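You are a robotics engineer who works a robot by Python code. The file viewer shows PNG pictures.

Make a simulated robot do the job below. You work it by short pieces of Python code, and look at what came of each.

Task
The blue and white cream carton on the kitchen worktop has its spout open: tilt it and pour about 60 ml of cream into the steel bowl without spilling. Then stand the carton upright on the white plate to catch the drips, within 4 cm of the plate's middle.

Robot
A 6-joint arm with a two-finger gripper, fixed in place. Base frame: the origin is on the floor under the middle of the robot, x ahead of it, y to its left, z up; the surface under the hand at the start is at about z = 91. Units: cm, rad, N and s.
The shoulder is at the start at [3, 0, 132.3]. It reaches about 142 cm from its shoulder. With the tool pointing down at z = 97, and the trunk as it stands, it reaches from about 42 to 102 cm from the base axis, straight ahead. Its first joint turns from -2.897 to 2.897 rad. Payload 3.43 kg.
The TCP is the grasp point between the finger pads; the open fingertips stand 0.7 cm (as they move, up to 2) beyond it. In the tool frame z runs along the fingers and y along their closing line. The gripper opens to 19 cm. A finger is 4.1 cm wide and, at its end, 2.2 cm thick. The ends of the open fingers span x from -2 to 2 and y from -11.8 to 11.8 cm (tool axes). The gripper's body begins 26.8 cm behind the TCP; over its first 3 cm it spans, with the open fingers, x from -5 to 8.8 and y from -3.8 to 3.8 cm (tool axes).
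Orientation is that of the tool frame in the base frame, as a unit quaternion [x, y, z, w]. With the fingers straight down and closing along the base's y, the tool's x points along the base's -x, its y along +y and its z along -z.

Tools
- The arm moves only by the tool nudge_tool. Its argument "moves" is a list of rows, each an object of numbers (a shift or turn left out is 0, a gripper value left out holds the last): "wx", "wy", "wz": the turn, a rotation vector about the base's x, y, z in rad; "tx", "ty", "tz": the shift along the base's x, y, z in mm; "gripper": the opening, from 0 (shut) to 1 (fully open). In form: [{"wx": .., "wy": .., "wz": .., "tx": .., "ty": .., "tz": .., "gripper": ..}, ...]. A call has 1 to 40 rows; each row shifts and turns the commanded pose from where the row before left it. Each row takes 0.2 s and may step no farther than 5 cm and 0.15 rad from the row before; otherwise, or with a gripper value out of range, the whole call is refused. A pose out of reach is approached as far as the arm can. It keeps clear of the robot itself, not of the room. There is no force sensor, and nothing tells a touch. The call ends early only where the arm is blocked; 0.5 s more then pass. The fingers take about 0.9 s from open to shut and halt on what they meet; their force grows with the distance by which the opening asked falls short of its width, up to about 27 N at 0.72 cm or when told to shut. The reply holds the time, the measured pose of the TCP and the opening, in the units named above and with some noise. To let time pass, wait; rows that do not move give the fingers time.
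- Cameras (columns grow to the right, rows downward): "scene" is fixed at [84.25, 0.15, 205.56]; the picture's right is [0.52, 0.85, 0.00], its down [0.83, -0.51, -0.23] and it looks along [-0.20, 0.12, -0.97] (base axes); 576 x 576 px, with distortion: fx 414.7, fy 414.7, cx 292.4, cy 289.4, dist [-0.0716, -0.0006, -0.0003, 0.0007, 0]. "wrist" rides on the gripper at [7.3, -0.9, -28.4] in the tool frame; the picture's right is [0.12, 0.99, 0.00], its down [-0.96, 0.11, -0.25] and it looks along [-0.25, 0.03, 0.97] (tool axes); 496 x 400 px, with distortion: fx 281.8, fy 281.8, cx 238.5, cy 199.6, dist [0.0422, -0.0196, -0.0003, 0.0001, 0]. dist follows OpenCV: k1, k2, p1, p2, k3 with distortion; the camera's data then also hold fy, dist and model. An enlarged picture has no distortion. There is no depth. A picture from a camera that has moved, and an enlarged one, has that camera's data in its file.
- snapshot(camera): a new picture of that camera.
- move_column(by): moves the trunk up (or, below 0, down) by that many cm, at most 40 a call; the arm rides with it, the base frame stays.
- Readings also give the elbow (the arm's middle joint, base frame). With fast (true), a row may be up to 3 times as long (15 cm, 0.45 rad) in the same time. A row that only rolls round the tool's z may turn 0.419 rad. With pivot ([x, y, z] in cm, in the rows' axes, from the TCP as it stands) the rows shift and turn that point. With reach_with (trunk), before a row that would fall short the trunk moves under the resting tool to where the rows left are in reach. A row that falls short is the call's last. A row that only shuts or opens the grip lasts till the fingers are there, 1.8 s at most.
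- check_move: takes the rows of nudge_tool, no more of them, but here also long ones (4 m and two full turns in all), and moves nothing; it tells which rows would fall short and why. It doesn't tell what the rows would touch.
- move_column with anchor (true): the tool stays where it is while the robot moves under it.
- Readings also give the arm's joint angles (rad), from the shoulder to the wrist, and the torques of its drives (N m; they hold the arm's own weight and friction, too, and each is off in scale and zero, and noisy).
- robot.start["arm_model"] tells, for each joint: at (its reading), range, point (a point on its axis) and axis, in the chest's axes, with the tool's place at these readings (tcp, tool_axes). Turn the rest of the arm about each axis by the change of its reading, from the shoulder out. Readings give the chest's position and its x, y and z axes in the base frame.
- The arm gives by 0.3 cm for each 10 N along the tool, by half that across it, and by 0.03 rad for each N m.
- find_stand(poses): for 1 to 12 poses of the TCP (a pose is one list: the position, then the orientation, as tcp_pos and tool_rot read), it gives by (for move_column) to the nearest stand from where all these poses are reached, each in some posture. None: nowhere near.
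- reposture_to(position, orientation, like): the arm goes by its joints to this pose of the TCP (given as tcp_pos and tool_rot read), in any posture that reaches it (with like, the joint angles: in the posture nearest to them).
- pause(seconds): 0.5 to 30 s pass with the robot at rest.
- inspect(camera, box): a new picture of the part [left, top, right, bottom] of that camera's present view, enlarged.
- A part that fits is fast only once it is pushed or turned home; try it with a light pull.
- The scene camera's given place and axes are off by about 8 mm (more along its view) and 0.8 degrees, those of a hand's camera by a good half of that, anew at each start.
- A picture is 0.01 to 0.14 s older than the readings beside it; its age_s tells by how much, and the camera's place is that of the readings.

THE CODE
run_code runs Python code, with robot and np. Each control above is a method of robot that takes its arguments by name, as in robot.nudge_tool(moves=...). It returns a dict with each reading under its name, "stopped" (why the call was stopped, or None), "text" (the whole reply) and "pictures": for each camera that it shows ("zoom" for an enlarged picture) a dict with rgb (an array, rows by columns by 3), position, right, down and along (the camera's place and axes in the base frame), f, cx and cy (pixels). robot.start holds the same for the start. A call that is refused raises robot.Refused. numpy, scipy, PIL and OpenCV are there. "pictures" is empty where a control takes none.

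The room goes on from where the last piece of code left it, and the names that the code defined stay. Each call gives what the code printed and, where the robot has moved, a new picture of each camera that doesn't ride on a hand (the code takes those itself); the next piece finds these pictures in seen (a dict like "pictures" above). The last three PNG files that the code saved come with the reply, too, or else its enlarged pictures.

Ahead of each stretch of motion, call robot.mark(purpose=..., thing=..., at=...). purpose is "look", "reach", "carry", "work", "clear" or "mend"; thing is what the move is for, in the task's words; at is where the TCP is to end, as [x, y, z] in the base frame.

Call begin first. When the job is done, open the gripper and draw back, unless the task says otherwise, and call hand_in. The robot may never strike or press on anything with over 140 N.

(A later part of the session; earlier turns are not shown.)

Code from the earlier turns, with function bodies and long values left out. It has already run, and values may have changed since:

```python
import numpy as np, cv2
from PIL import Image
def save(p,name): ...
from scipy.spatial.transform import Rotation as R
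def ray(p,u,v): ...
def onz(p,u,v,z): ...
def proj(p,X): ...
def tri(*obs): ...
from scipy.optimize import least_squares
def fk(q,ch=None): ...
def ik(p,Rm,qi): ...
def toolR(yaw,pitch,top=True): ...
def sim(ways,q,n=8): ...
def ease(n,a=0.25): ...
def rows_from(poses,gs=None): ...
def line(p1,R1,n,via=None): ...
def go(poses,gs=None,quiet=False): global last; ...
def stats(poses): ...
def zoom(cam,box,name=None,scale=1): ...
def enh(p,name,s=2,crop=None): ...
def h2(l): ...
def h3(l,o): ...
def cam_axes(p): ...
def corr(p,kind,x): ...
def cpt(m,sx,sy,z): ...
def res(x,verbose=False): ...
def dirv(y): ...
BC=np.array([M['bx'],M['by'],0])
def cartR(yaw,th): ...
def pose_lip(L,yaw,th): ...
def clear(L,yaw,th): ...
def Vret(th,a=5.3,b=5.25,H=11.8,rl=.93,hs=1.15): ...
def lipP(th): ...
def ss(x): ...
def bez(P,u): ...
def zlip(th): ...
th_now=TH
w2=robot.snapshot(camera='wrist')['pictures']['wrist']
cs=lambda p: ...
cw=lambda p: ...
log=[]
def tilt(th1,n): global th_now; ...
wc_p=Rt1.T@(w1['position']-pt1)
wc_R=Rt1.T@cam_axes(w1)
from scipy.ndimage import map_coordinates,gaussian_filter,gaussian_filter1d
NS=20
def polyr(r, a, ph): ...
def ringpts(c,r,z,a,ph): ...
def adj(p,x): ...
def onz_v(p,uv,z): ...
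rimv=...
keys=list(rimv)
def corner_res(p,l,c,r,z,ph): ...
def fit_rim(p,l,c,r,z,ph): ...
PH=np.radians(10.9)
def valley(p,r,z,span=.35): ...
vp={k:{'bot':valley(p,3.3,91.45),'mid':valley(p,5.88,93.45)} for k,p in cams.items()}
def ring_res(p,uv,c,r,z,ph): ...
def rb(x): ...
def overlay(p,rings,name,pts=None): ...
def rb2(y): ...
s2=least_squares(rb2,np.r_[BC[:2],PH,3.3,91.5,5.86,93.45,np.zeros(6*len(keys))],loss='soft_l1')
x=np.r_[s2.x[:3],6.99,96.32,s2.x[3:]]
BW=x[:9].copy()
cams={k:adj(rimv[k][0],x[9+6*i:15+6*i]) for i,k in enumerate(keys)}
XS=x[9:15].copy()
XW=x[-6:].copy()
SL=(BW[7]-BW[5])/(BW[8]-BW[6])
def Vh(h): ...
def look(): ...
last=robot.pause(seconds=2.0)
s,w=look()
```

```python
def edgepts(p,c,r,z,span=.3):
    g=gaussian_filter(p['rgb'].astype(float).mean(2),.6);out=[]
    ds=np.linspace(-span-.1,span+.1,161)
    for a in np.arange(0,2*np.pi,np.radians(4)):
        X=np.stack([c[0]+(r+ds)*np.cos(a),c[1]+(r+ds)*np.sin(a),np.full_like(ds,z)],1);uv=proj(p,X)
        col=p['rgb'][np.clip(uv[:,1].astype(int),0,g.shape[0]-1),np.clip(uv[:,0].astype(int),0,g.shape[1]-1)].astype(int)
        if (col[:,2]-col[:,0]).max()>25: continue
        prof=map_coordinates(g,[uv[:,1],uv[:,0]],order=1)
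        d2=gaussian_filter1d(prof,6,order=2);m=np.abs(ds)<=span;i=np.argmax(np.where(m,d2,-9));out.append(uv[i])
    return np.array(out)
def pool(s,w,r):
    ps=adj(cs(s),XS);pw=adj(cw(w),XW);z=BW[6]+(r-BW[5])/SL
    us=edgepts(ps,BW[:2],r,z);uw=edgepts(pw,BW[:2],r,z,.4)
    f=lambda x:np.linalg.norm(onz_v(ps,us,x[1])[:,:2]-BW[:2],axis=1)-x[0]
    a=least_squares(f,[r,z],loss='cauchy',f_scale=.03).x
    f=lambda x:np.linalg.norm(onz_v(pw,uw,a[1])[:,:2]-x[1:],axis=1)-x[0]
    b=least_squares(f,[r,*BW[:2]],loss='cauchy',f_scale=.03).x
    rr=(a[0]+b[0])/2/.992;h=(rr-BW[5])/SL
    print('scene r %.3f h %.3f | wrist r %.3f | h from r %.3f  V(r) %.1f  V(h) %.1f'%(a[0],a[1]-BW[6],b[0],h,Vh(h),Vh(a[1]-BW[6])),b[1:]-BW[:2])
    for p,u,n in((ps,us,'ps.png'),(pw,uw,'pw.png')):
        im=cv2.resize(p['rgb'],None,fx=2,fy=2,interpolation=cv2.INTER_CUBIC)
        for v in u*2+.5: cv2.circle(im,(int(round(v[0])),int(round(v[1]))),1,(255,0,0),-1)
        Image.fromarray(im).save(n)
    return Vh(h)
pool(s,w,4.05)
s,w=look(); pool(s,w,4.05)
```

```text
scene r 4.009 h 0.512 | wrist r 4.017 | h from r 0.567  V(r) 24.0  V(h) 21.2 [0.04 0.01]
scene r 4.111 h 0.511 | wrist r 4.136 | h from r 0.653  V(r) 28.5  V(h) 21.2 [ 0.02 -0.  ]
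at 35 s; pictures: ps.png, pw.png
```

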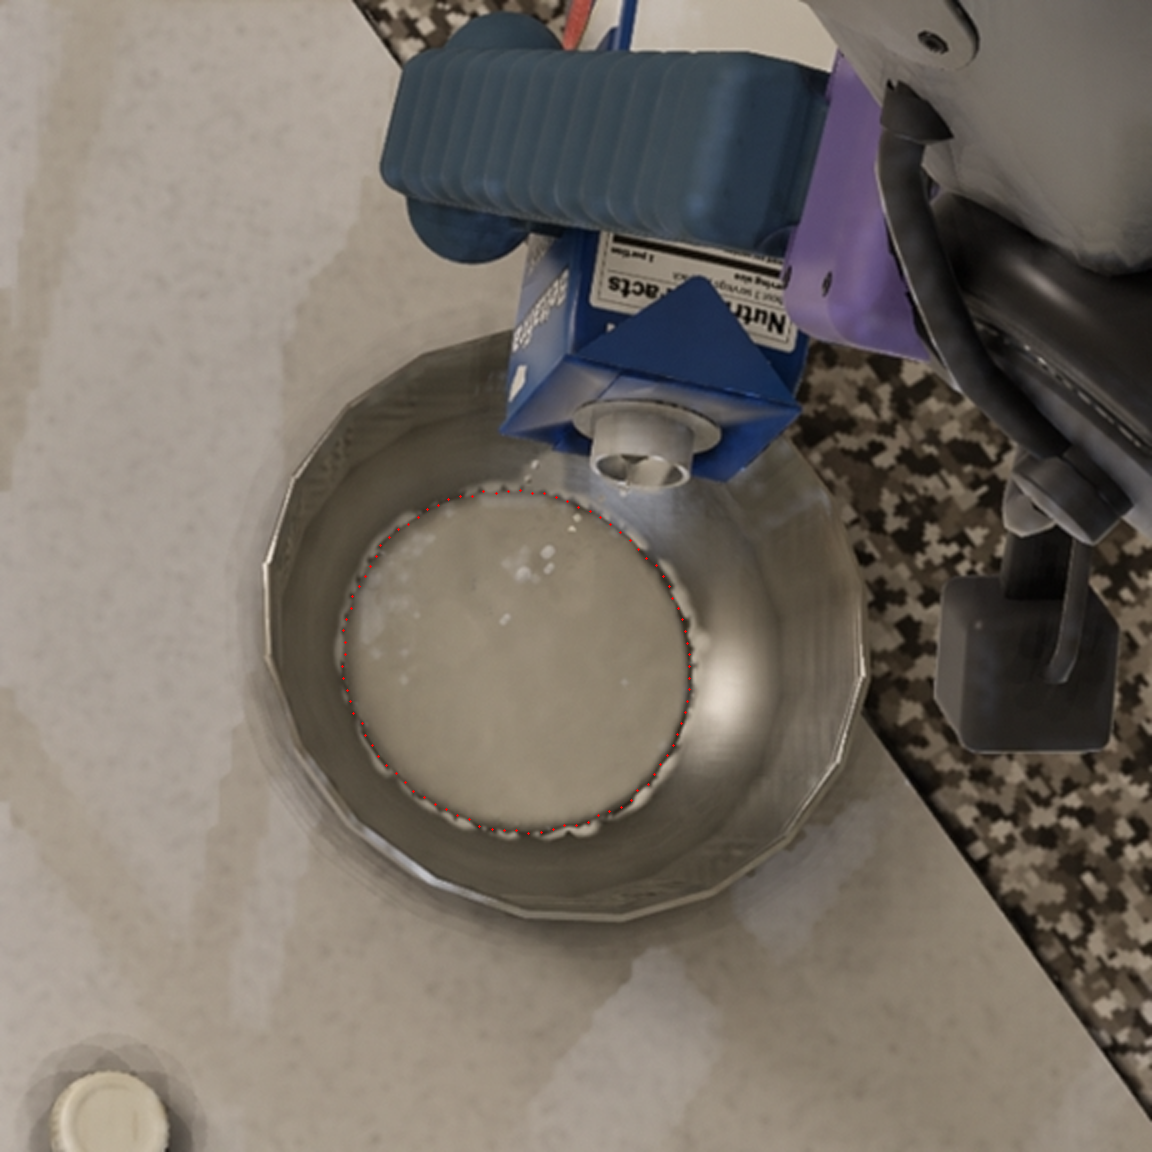

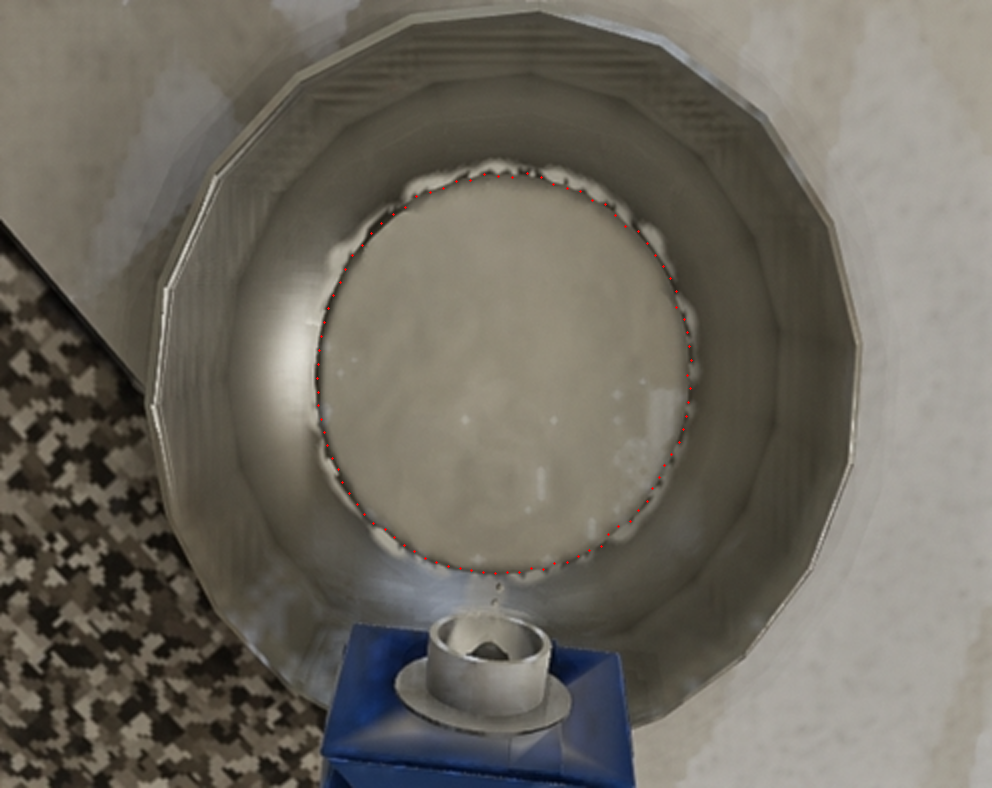

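```python
import time
def wshot():
    cam=dict(w2);Rw=R.from_quat(last['tool_rot']).as_matrix()
    cam['position']=np.array(last['tcp_pos'])+Rw@wc_p;cam['right'],cam['down'],cam['along']=(Rw@wc_R).T
    c=proj(cw(cam),BC+[0,0,94.5])[0];top=max(0,c[1]-84)
    return zoom('wrist',[c[0]-100,top,c[0]+100,top+160])
def wvol(w,r):
    pw=adj(cw(w),XW);z=BW[6]+(r-BW[5])/SL
    uw=edgepts(pw,BW[:2],r,z,.4)
    f=lambda x:np.linalg.norm(onz_v(pw,uw,z)[:,:2]-x[1:],axis=1)-x[0]
    d=f(np.r_[0,BW[:2]]);b=least_squares(f,[np.median(d),*BW[:2]],loss='cauchy',f_scale=.03).x
    return b[0],Vh((b[0]/.992-BW[5])/SL),float(np.mean(np.abs(f(b))<.06))
rr,V,q=wvol(wshot(),4.2);print('before',round(rr,3),round(V,1),q)
tilt(92,4);hist=[];shots=[]
for i in range(12):
    w=wshot();rr,V,q=wvol(w,min(rr+.08,4.9));hist.append((last['time'],V));shots.append(w)
    Q=(V-hist[-2][1])/(hist[-1][0]-hist[-2][0]) if i else 6.
    Q=float(np.clip(Q,1,5));print(last['time'],'r %.3f V %.1f fit %.2f Q %.1f'%(rr,V,q,Q))
    if V+1.1*Q>=60 or last['time']-hist[0][0]>7.5: break
    last=robot.pause(seconds=.5)
tilt(56,8)
sheet=np.concatenate([np.concatenate([shots[j]['rgb'] for j in js],1) for js in ((0,len(shots)//3),(2*len(shots)//3,-1))],0);Image.fromarray(sheet).save('sheet.png')
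s,w=look()
```

```text
before 4.579 49.8 0.8444444444444444
t 39.5 tilt cmd 92 meas 92.22 width 5.47 stopped None
39.5 r 4.706 V 56.6 fit 0.82 Q 5.0
t 41.5 tilt cmd 56 meas 55.99 width 5.47 stopped None
at 42 s; pictures: scene, sheet.png, ps.png, pw.png
```

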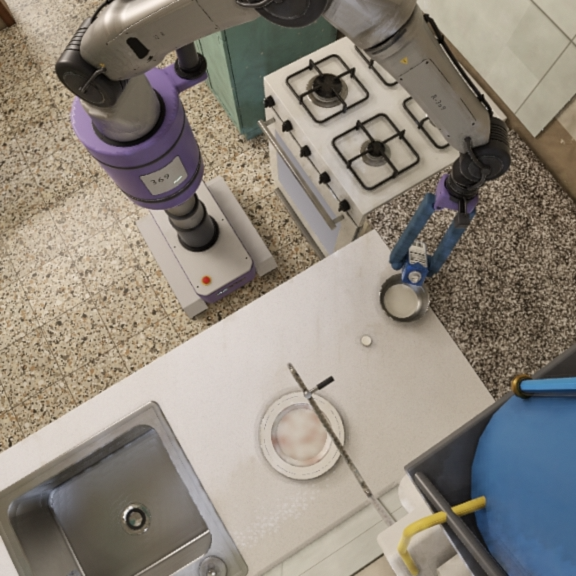

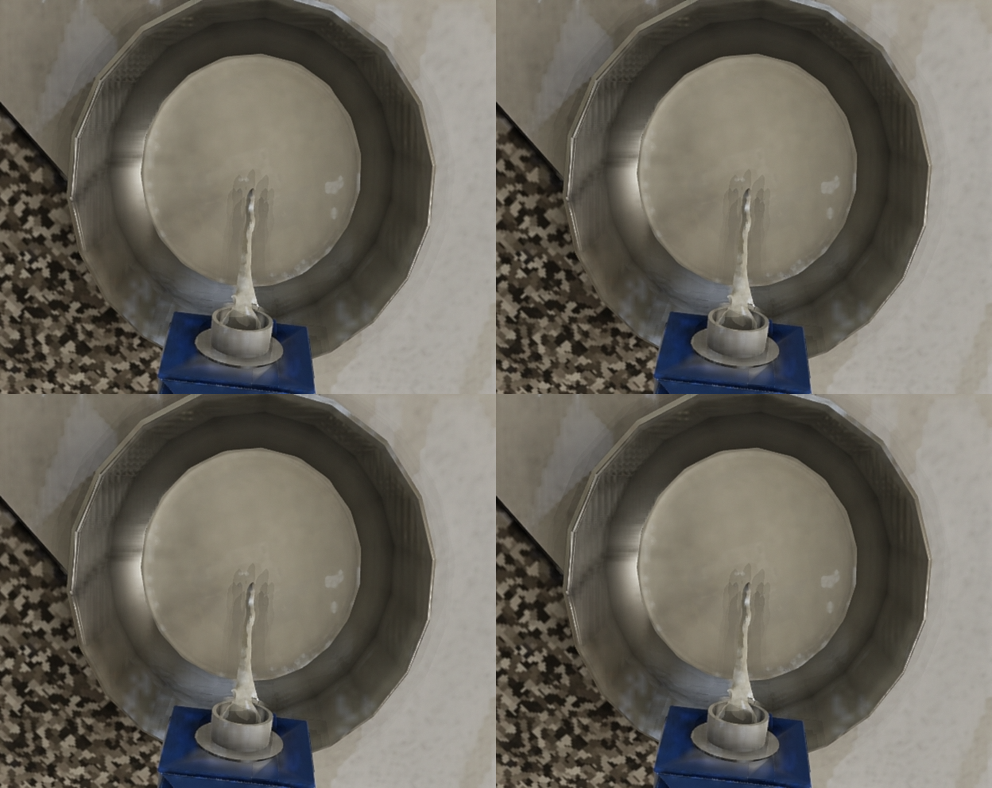

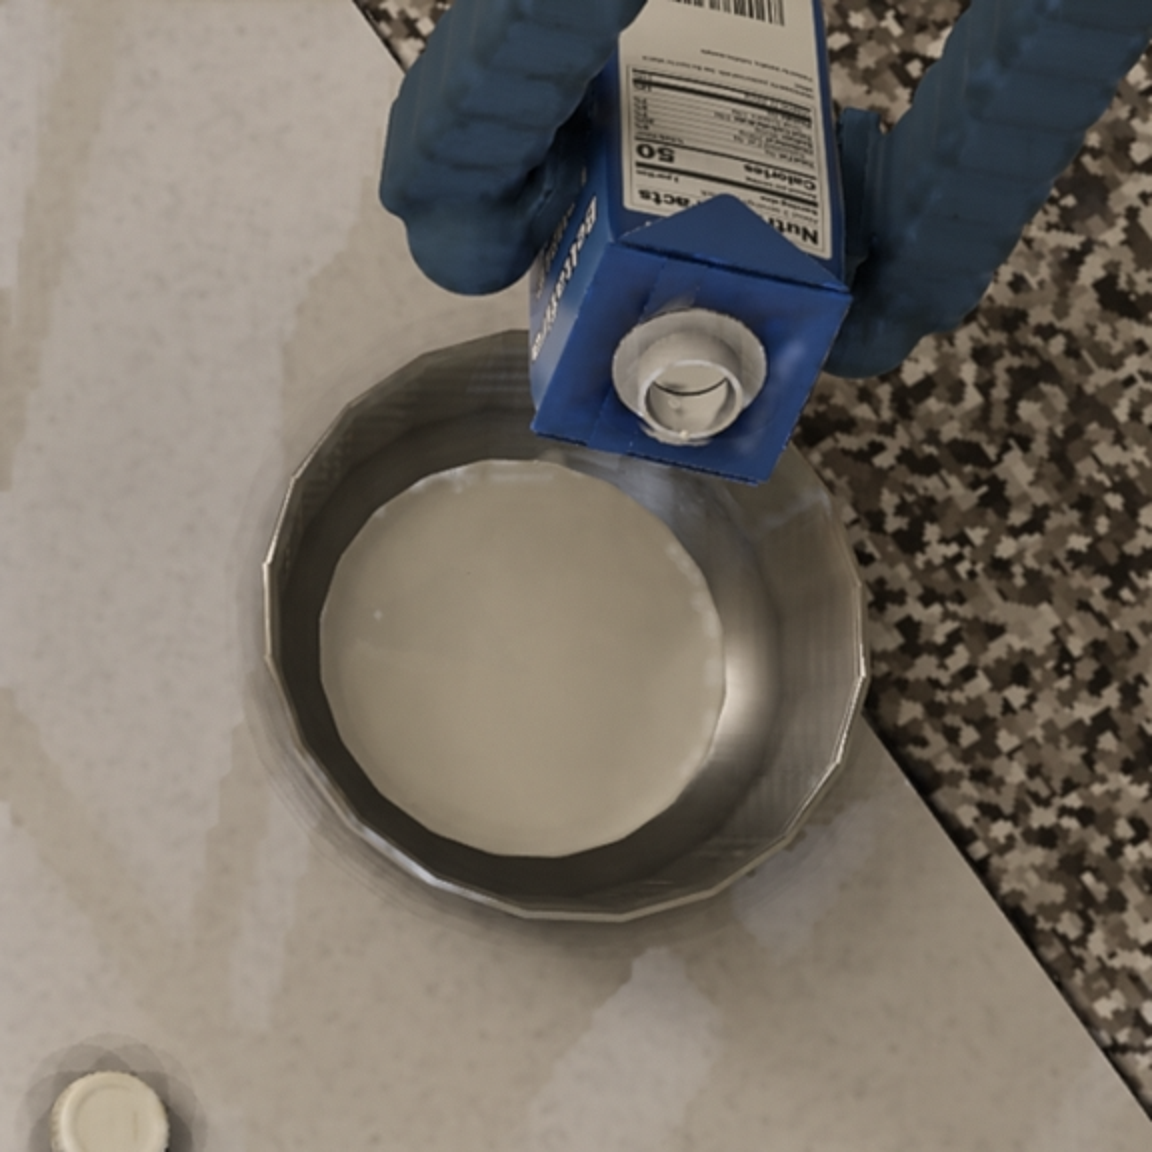

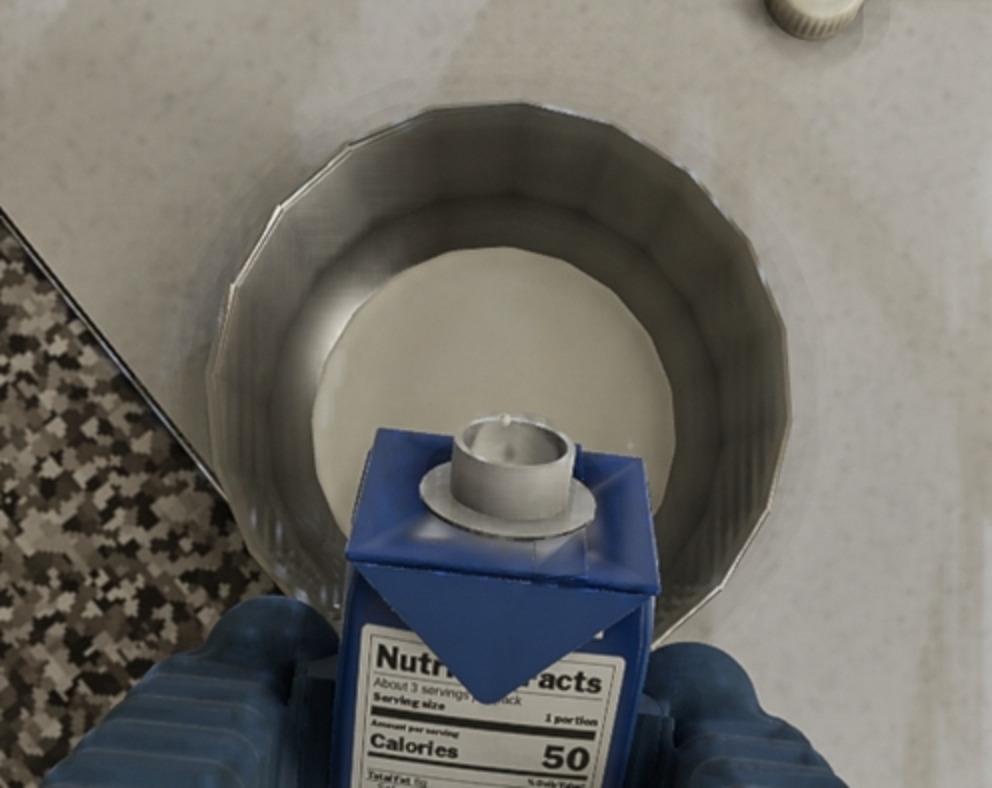

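```python
s,w=look()
k1=zoom('wrist',[203,92,287,160],'k1.png',2)
Image.fromarray(shots[0]['rgb'][30:330,110:400]).resize((1160,1200),Image.BICUBIC).save('k2.png')
Image.fromarray(s['rgb'][210:450,140:380]).resize((1200,1200),Image.BICUBIC).save('k3.png')
def steppts(p,c,r,z,span=.35):
    g=gaussian_filter(p['rgb'].astype(float).mean(2),.5);out=[]
    ds=np.linspace(-span-.1,span+.1,181)
    for a in np.arange(0,2*np.pi,np.radians(3)):
        X=np.stack([c[0]+(r+ds)*np.cos(a),c[1]+(r+ds)*np.sin(a),np.full_like(ds,z)],1);uv=proj(p,X)
        col=p['rgb'][np.clip(uv[:,1].astype(int),0,g.shape[0]-1),np.clip(uv[:,0].astype(int),0,g.shape[1]-1)].astype(int)
        if (col[:,2]-col[:,0]).max()>25: continue
        prof=map_coordinates(g,[uv[:,1],uv[:,0]],order=1)
        d=gaussian_filter1d(prof,3,order=1);i=np.argmin(np.where(np.abs(ds)<=span,d,9))
        if d[i]<-.8: out.append(uv[i])
    return np.array(out)
ps=adj(cs(s),XS);us=steppts(ps,BW[:2],4.8,92.6)
o=least_squares(lambda x:ring_res(ps,us,BW[:2],x[0],x[1],BW[2]),[4.8,92.6],loss='cauchy',f_scale=.02);a=o.x
print('scene: corner r %.3f h %.3f | h(r) %.3f V(r) %.1f V(h) %.1f'%(a[0],a[1]-BW[6],(a[0]-BW[5])/SL,Vh((a[0]-BW[5])/SL),Vh(a[1]-BW[6])),len(us),np.median(np.abs(o.fun)))
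for nm,p in (('now',w),('at 39.5 s',shots[0])):
    pw=adj(cw(p),XW);uw=steppts(pw,BW[:2],4.75,92.6,.45)
    o=least_squares(lambda x:ring_res(pw,uw,x[1:],x[0],92.6,BW[2]),[4.8,*BW[:2]],loss='cauchy',f_scale=.02);b=o.x
    print(nm,'wrist corner r %.3f V %.1f'%(b[0],Vh((b[0]-BW[5])/SL)),b[1:]-BW[:2],len(uw),np.median(np.abs(o.fun)))
```

```text
scene: corner r 4.840 h 1.003 | h(r) 1.181 V(r) 61.9 V(h) 49.5 110 0.007348804658413144
now wrist corner r 4.837 V 61.7 [-0.12  0.05] 76 0.007186340457622897
at 39.5 s wrist corner r 4.686 V 53.5 [ 0.14 -0.15] 113 0.010922523423410269
at 42 s; pictures: k1.png, k2.png, k3.png
```

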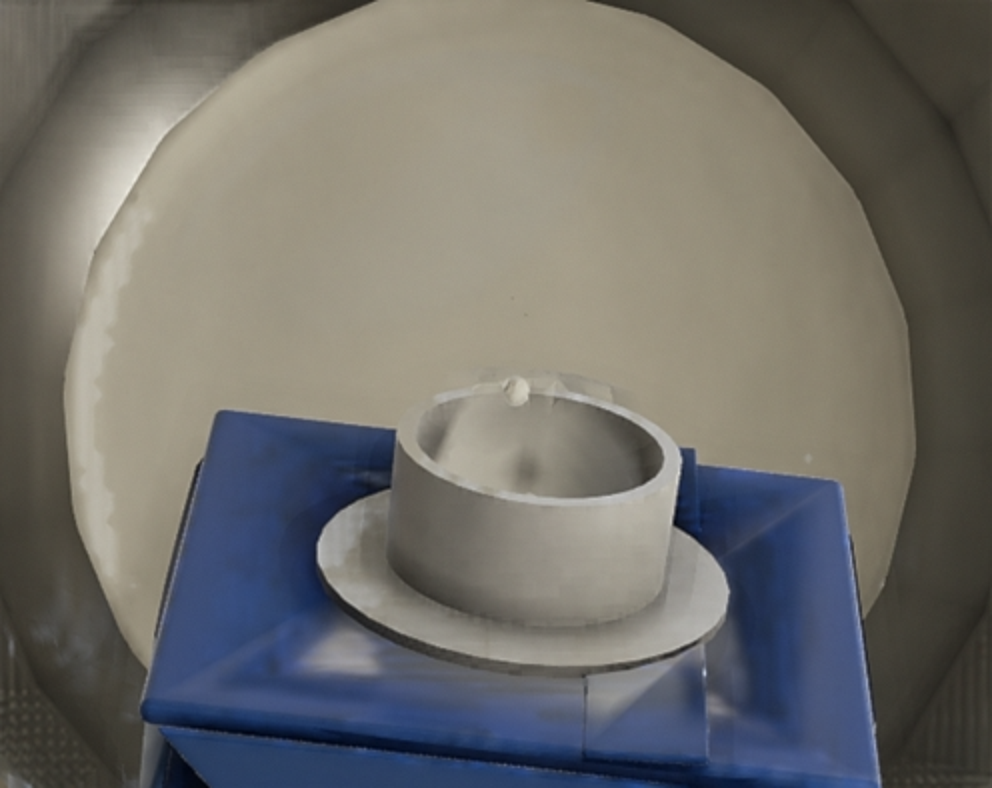

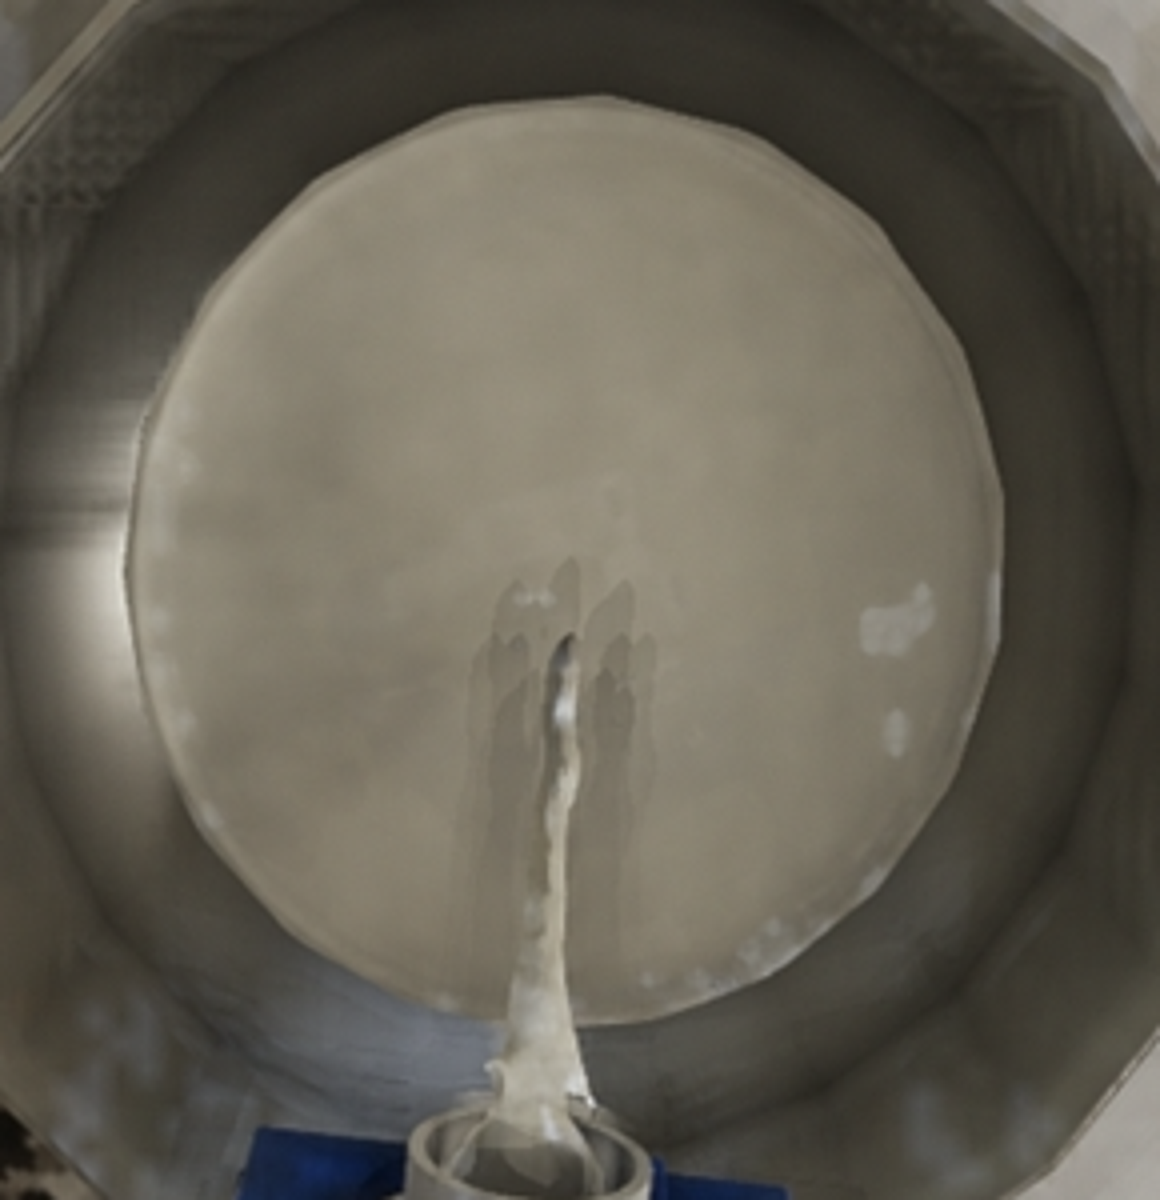

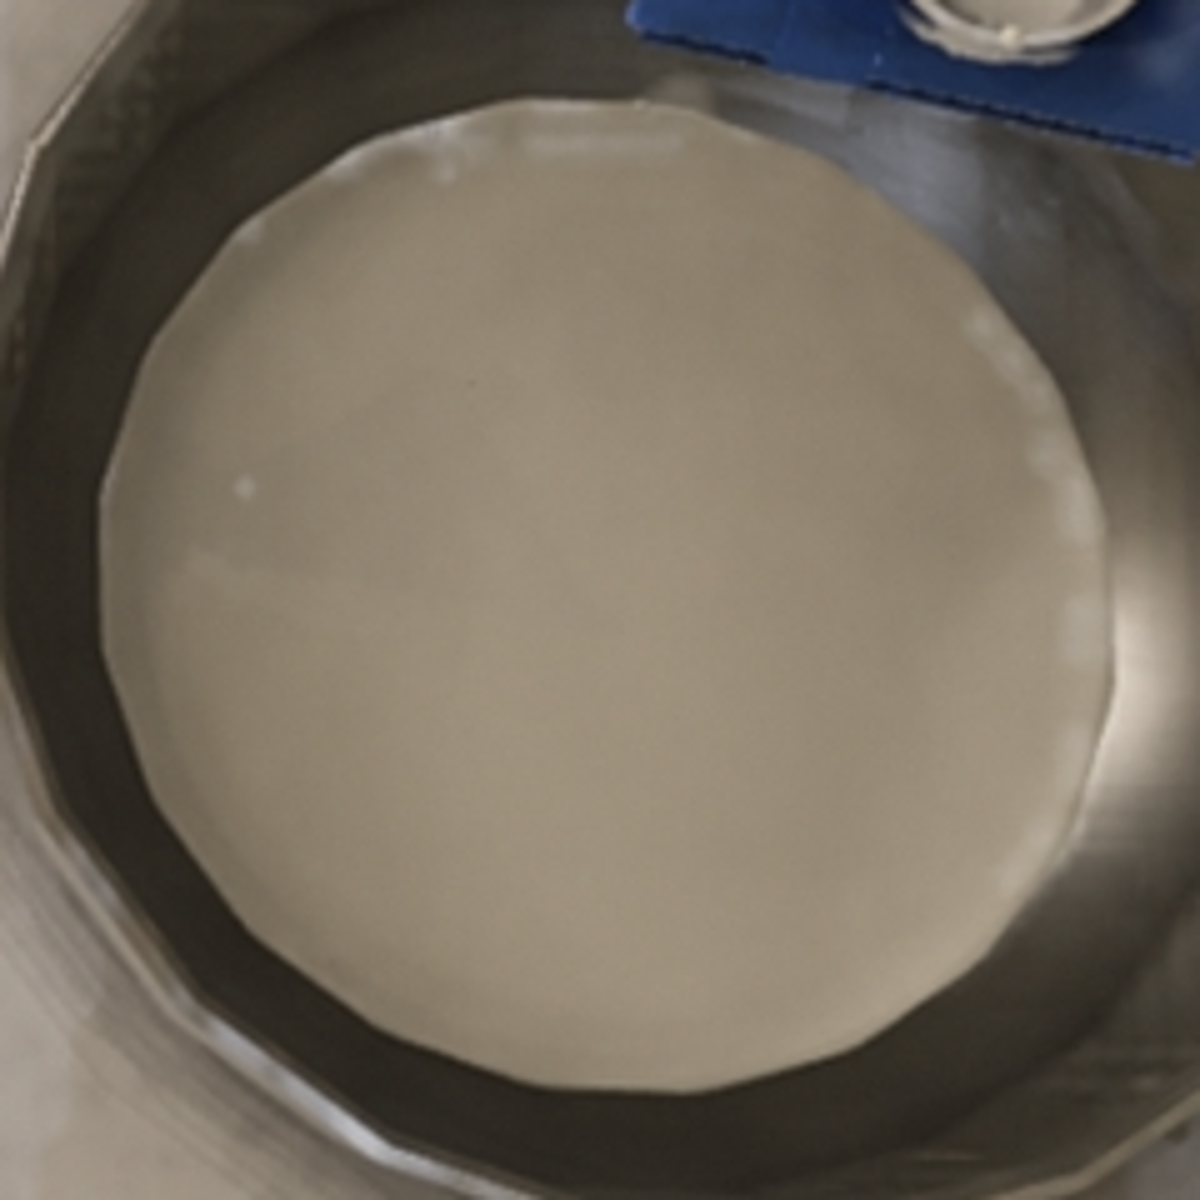

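```python
ps=cams['scene']
for n,j in(('bot',5),('mid',7)):
    o=least_squares(lambda x:ring_res(ps,vp['scene'][n],BW[:2],x[0],x[1],BW[2]),BW[j:j+2],loss='cauchy',f_scale=.02);print(n,np.round(o.x-BW[j:j+2],3))
o=least_squares(lambda x:corner_res(ps,rimv['scene'][1],BW[:2],x[0],x[1],BW[2]),BW[3:5]);print('rim',np.round(o.x-BW[3:5],3))
def avg(cam,box,n=6):
    L=[zoom(cam,box) for _ in range(n)];p=dict(L[0]);p['rgb']=np.mean([l['rgb'] for l in L],0).round().astype(np.uint8)
    for k in('position','right','down','along'): p[k]=np.mean([l[k] for l in L],0)
    return p
S56=avg('scene',[357,246,453,342]); W56=avg('wrist',[172,68,312,180]); K56=avg('wrist',[203,92,287,160])
def topview(p,z,half=7.4,res=.0125,c=None):
    c=BW[:2] if c is None else c
    t=np.arange(-half,half,res);X,Y=np.meshgrid(c[0]+t,c[1]-t);Pw=np.stack([X,Y,np.full_like(X,z)],-1)-p['position']
    d=Pw@p['along'];u=(Pw@p['right'])/d*p['f']+p['cx'];v=(Pw@p['down'])/d*p['f']+p['cy']
    return cv2.remap(p['rgb'],u.astype(np.float32),v.astype(np.float32),cv2.INTER_CUBIC)
Sa=adj(cs(S56),XS);Wa=adj(cw(W56),XW)
Image.fromarray(topview(Sa,96.32)).save('t1.png');Image.fromarray(topview(Wa,96.32)).save('t2.png')
```

```text
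bot [ 0.01 -0.01]
mid [ 0.01 -0.09]
rim [-0.01  0.02]
at 42 s; pictures: t1.png, t2.png
```

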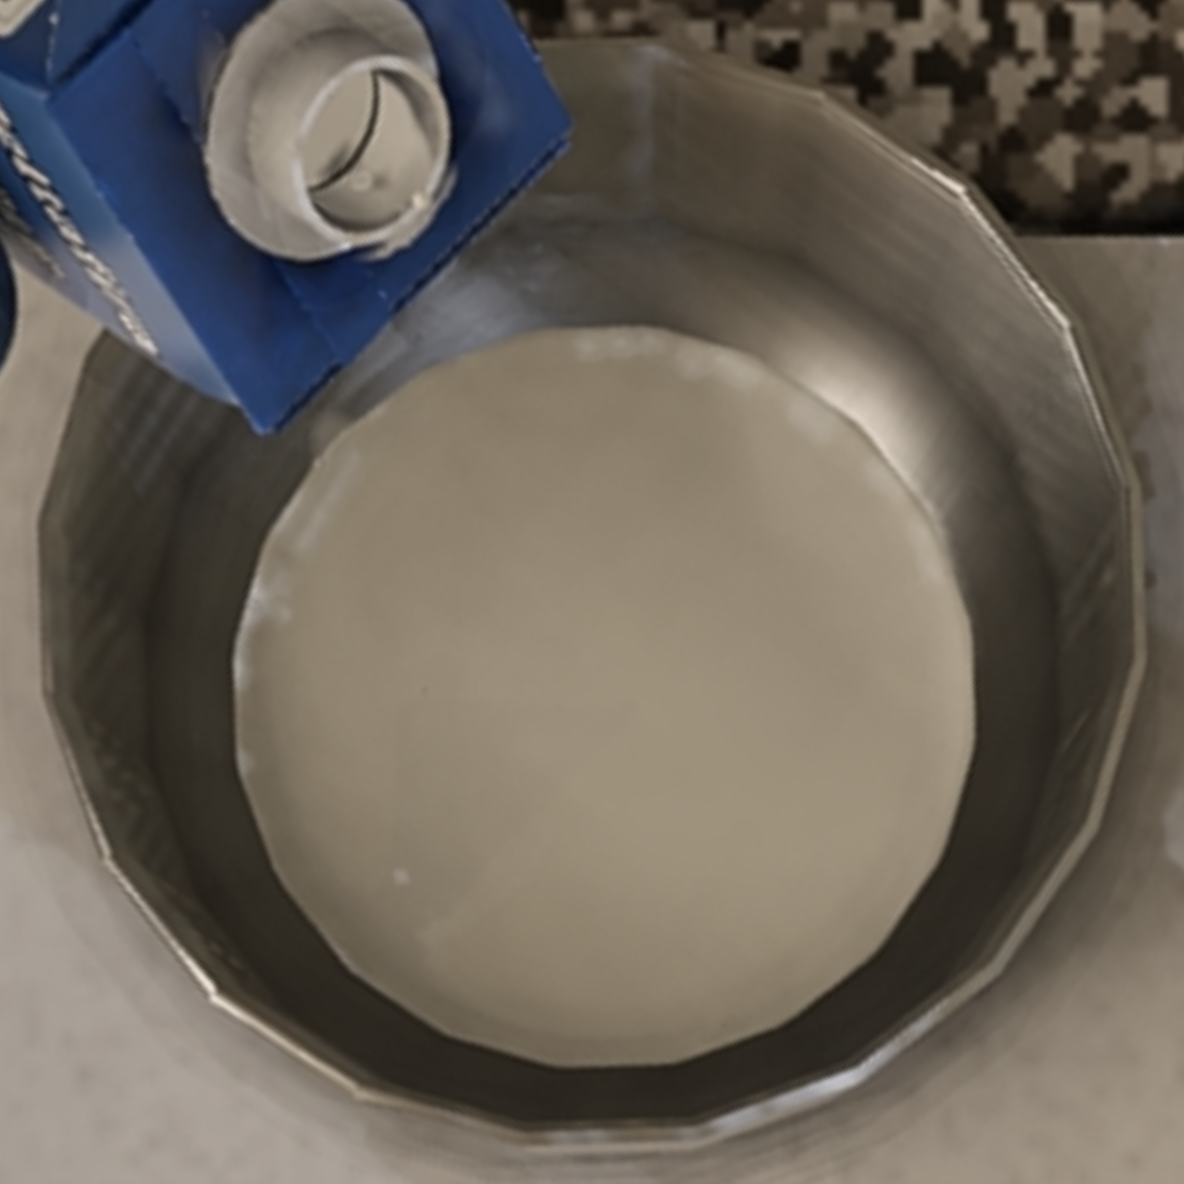

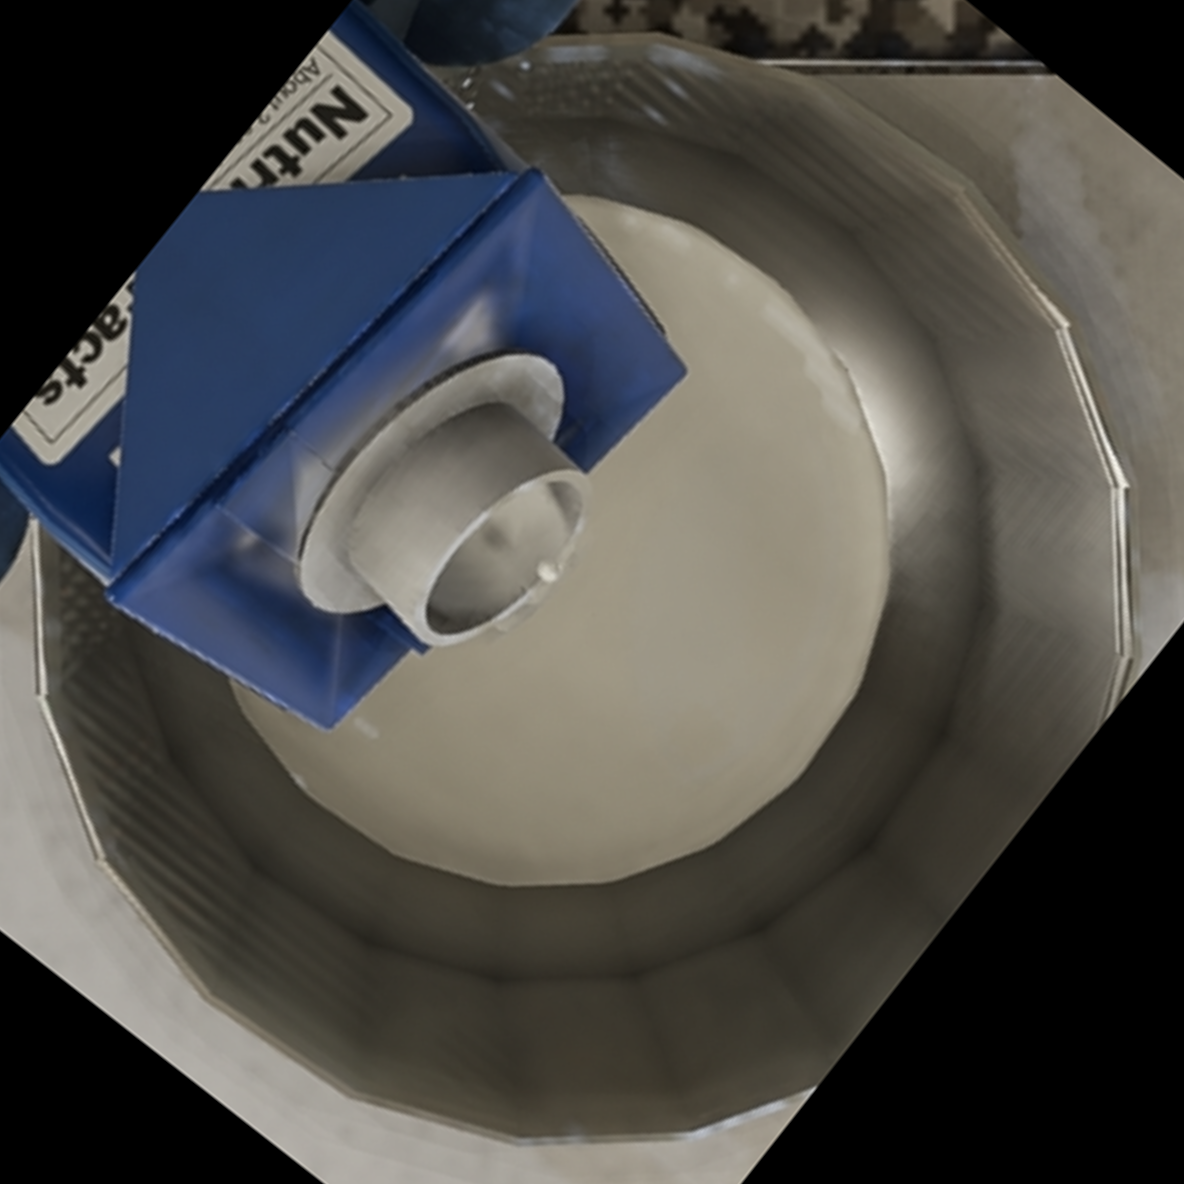

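```python
def facet_prof(p,c,r,z,k,ds,ph):
    a=ph+(k+.5)*2*np.pi/NS;n=np.array([np.cos(a),np.sin(a)]);t=np.array([-n[1],n[0]])
    ap=r*np.cos(np.pi/NS);L=r*np.sin(np.pi/NS)*.7
    ts=np.linspace(-L,L,25);XY=c+(ap+ds)[:,None,None]*n+ts[None,:,None]*t
    X=np.concatenate([XY,np.full(XY.shape[:2]+(1,),z)],-1).reshape(-1,3);uv=proj(p,X)
    g=p['rgb'].astype(float)
    if uv.min()<1 or uv[:,0].max()>g.shape[1]-2 or uv[:,1].max()>g.shape[0]-2: return None
    return np.stack([map_coordinates(g[...,i],[uv[:,1],uv[:,0]],order=3).reshape(len(ds),-1).mean(1) for i in range(3)],1)
ds=np.linspace(-.4,.3,141)
views={'S56':Sa,'W56':Wa,'scene':cams['scene'],'w58':cams['w58'],'w73':cams['w73'],'w77':cams['w77'],'w0':cams['w0']}
rowsim=[]
for nm,p in views.items():
    row=[]
    for k in range(NS):
        f=facet_prof(p,BW[:2],6.99,96.32,k,ds,BW[2])
        f=np.zeros((len(ds),3)) if f is None else f
        row.append(np.repeat(f[::-1,None],56,1))
    im=np.clip(np.concatenate(row,1),0,255).astype(np.uint8).copy();im[60,::4]=(255,0,0);im[-2:]=255
    rowsim.append(im)
Image.fromarray(np.concatenate(rowsim,0)).save('fac.png')
```

```text
at 42 s; pictures: fac.png
```

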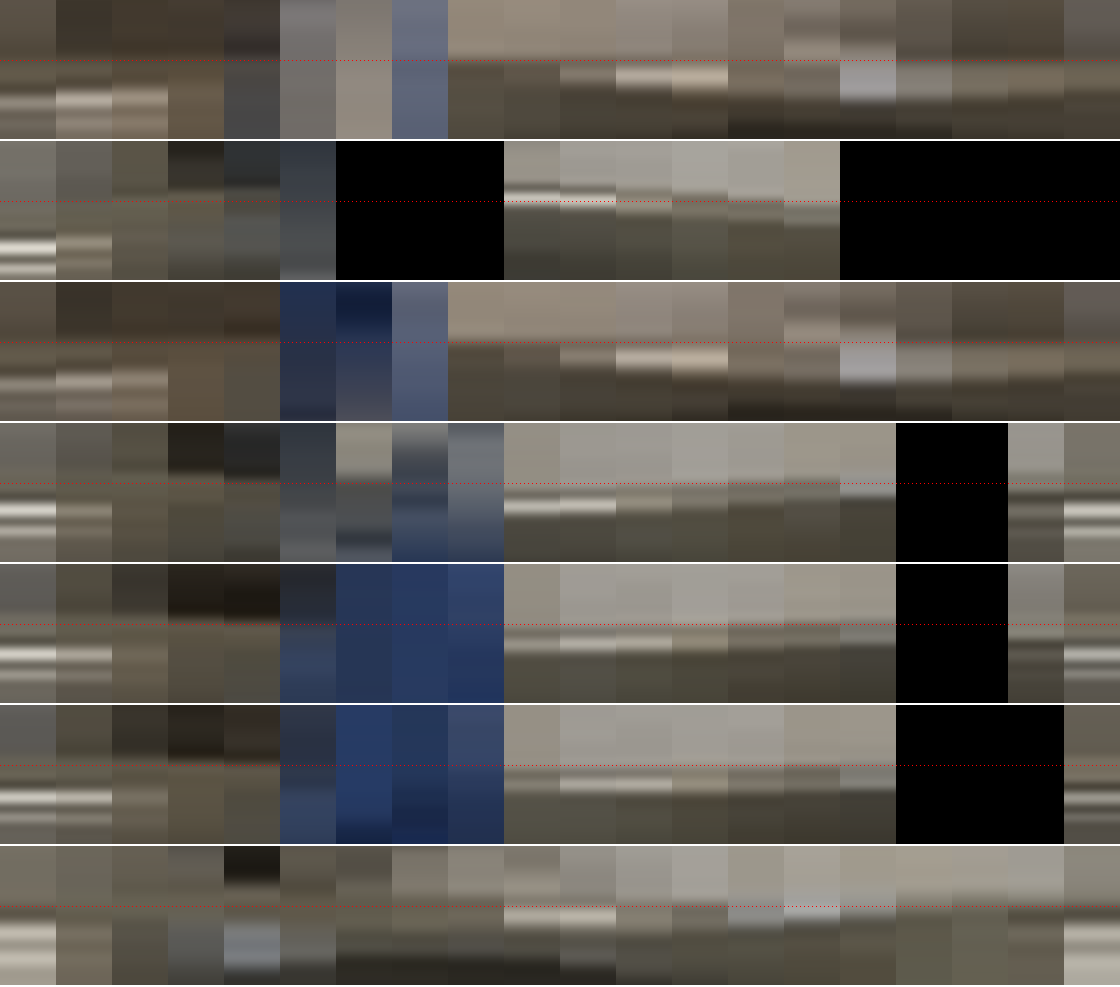

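```python
print([(round(l[0],1),l[1]) for l in log])
def crop(p,c,hw,hh,s,gain=1.6):
    im=p['rgb'].astype(float);x0,y0=int(c[0]-hw),int(c[1]-hh);im=im[max(y0,0):y0+2*hh,x0:x0+2*hw]
    im=np.clip((im-im.mean())*gain+128,0,255).astype(np.uint8)
    return cv2.resize(im,(2*hw*s,2*hh*s),interpolation=cv2.INTER_CUBIC)
ws=[crop(log[i][3],c,45,70,4) for i,c in((4,(245,280)),(5,(243,280)),(6,(245,280)),(7,(245,280)))]
Image.fromarray(np.concatenate(ws,1)).save('d1.png')
ss_=[crop(log[i][2],(305,265),60,50,5,2) for i in (4,5,6,7)]
Image.fromarray(np.concatenate([np.concatenate(ss_[:2],1),np.concatenate(ss_[2:],1)],0)).save('d2.png')
tv=topview(Sa,92.55,5.2,.01).astype(float);m=tv[320:720,320:720].mean()
Image.fromarray(np.clip((tv-tv[320:720,320:720].mean((0,1)))*5+128,0,255).astype(np.uint8)).save('d3.png')
```

```text
[(15.3, 58), (17.0, 67), (19.3, 73), (21.3, 77.5), (23.2, 81.5), (25.5, 87), (31.2, 87), (31.2, 87), (41.5, 56), (41.5, 56)]
at 42 s; pictures: d1.png, d2.png, d3.png
```

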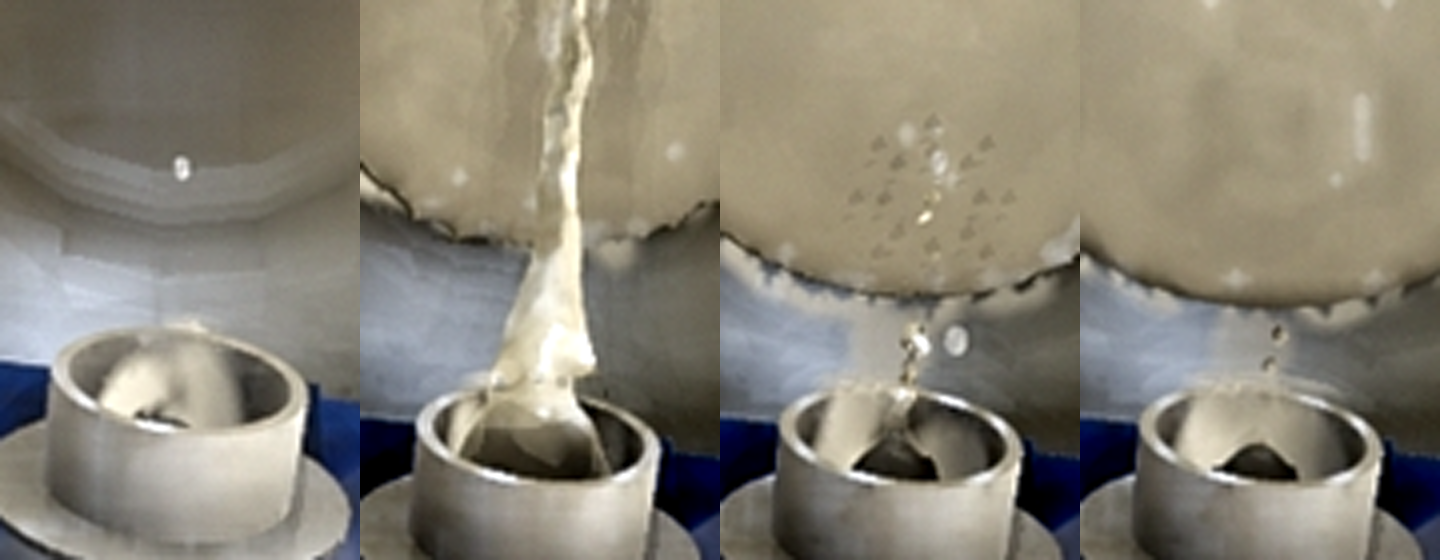

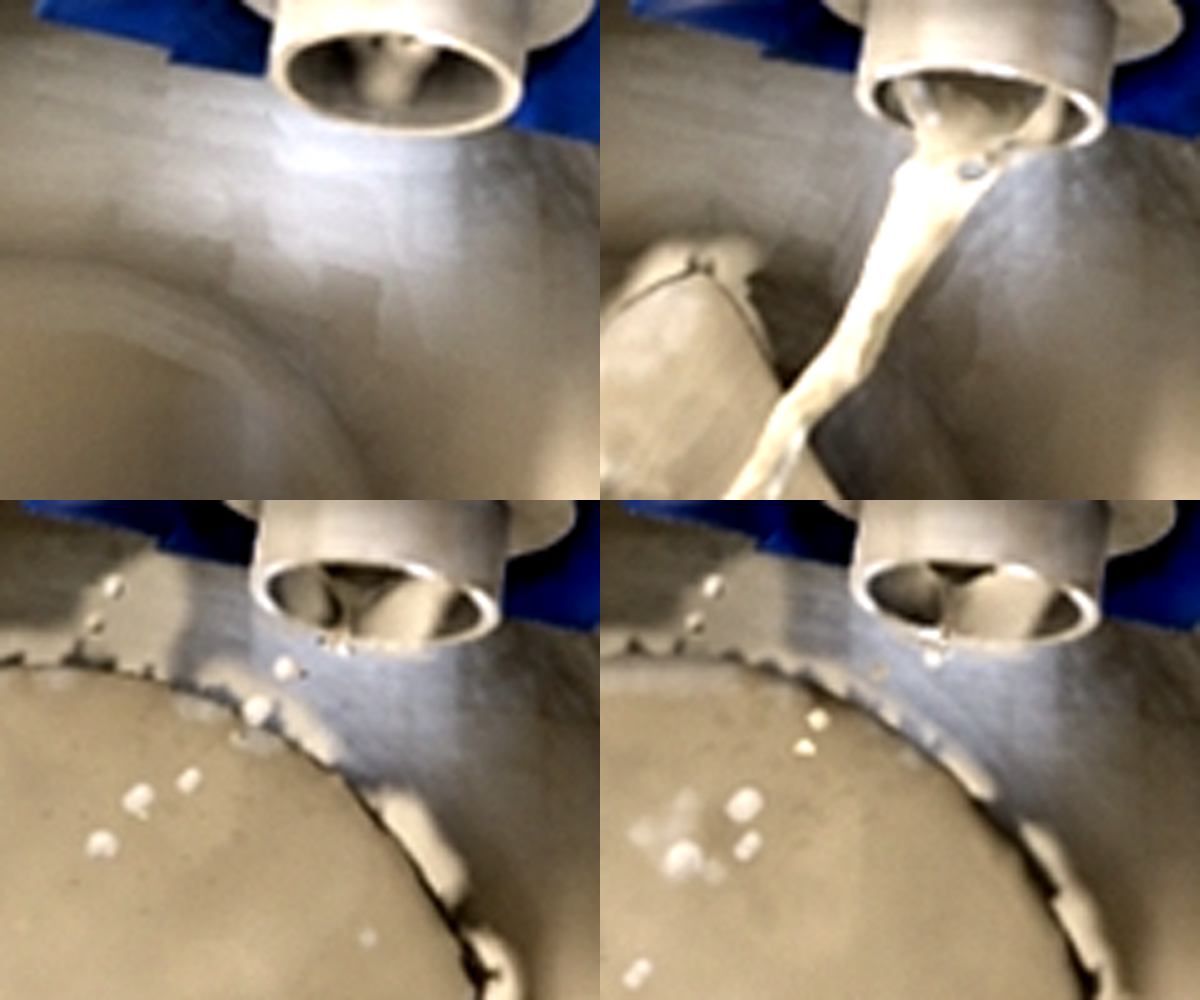

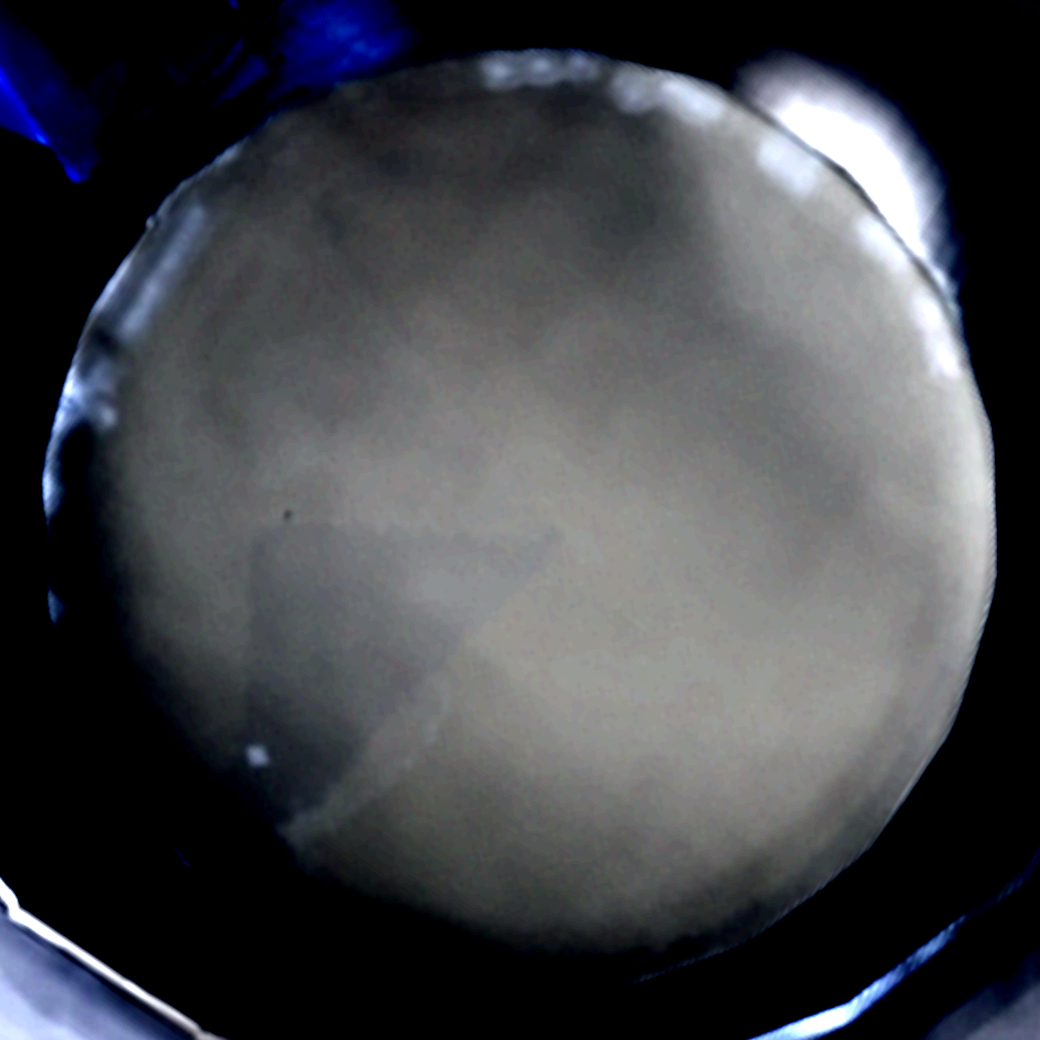

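```python
from scipy.optimize import brentq
def wrad(w,r,pose=None):
    p=dict(w)
    if pose is not None:
        for k in('position','right','down','along'):p[k]=pose[k]
    pw=adj(cw(p),XW);z=92.6+(r-4.84)/SL;uw=steppts(pw,BW[:2],r,z,.4)
    o=least_squares(lambda x:ring_res(pw,uw,x[1:],x[0],z,BW[2]),[r,*BW[:2]],loss='cauchy',f_scale=.02)
    return o.x[0],float(np.median(np.abs(o.fun)))
inc=lambda r:(Vh((r-BW[5])/SL)-Vh((4.838-BW[5])/SL))*.93
tilt(90.7,10);t0=last['time'];hist=[];shots2=[];rr=4.85;K=.007
for i in range(12):
    w=wshot();shots2.append(w);rr,q=wrad(w,rr);d=inc(rr);t=last['time']-t0+.2
    D0=brentq(lambda D:D-1/(1/D+K*t)-max(d,.01),.01,300);Dn=1/(1/D0+K*t);Q=K*Dn**2
    hist.append((t,rr,d));print('t %.1f r %.3f fit %.3f added %.1f D0 %.1f left %.1f Q %.1f est total %.1f'%(t,rr,q,d,D0,Dn,Q,73.3-Dn))
    if (t>1.5 and 73.3-Dn+.9*Q>=60.3) or d+.9*min(Q,4)>=11.5 or t>6.5: break
    last=robot.pause(seconds=.5)
tilt(56,8)
Image.fromarray(np.concatenate([np.concatenate([shots2[j]['rgb'] for j in js],1) for js in ((0,len(shots2)//3),(2*len(shots2)//3,-1))],0)).save('sheet.png')
s,w=look()
```

```text
t 43.9 tilt cmd 90.7 meas 90.88 width 5.47 stopped None
t 0.2 r 4.831 fit 0.007 added -0.4 D0 2.7 left 2.7 Q 0.0 est total 70.6
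t 0.9 r 4.894 fit 0.008 added 3.0 D0 23.2 left 20.2 Q 2.9 est total 53.1
t 1.6 r 4.935 fit 0.007 added 5.2 D0 24.3 left 19.1 Q 2.6 est total 54.2
t 2.3 r 4.963 fit 0.007 added 6.7 D0 24.1 left 17.4 Q 2.1 est total 55.9
t 3.0 r 4.988 fit 0.008 added 8.1 D0 24.2 left 16.0 Q 1.8 est total 57.3
t 3.6 r 5.011 fit 0.007 added 9.4 D0 24.6 left 15.2 Q 1.6 est total 58.1
t 4.3 r 5.025 fit 0.008 added 10.2 D0 24.2 left 14.0 Q 1.4 est total 59.3
t 50.7 tilt cmd 56 meas 56.05 width 5.47 stopped None
at 51 s; pictures: scene, sheet.png, ps.png, pw.png
```

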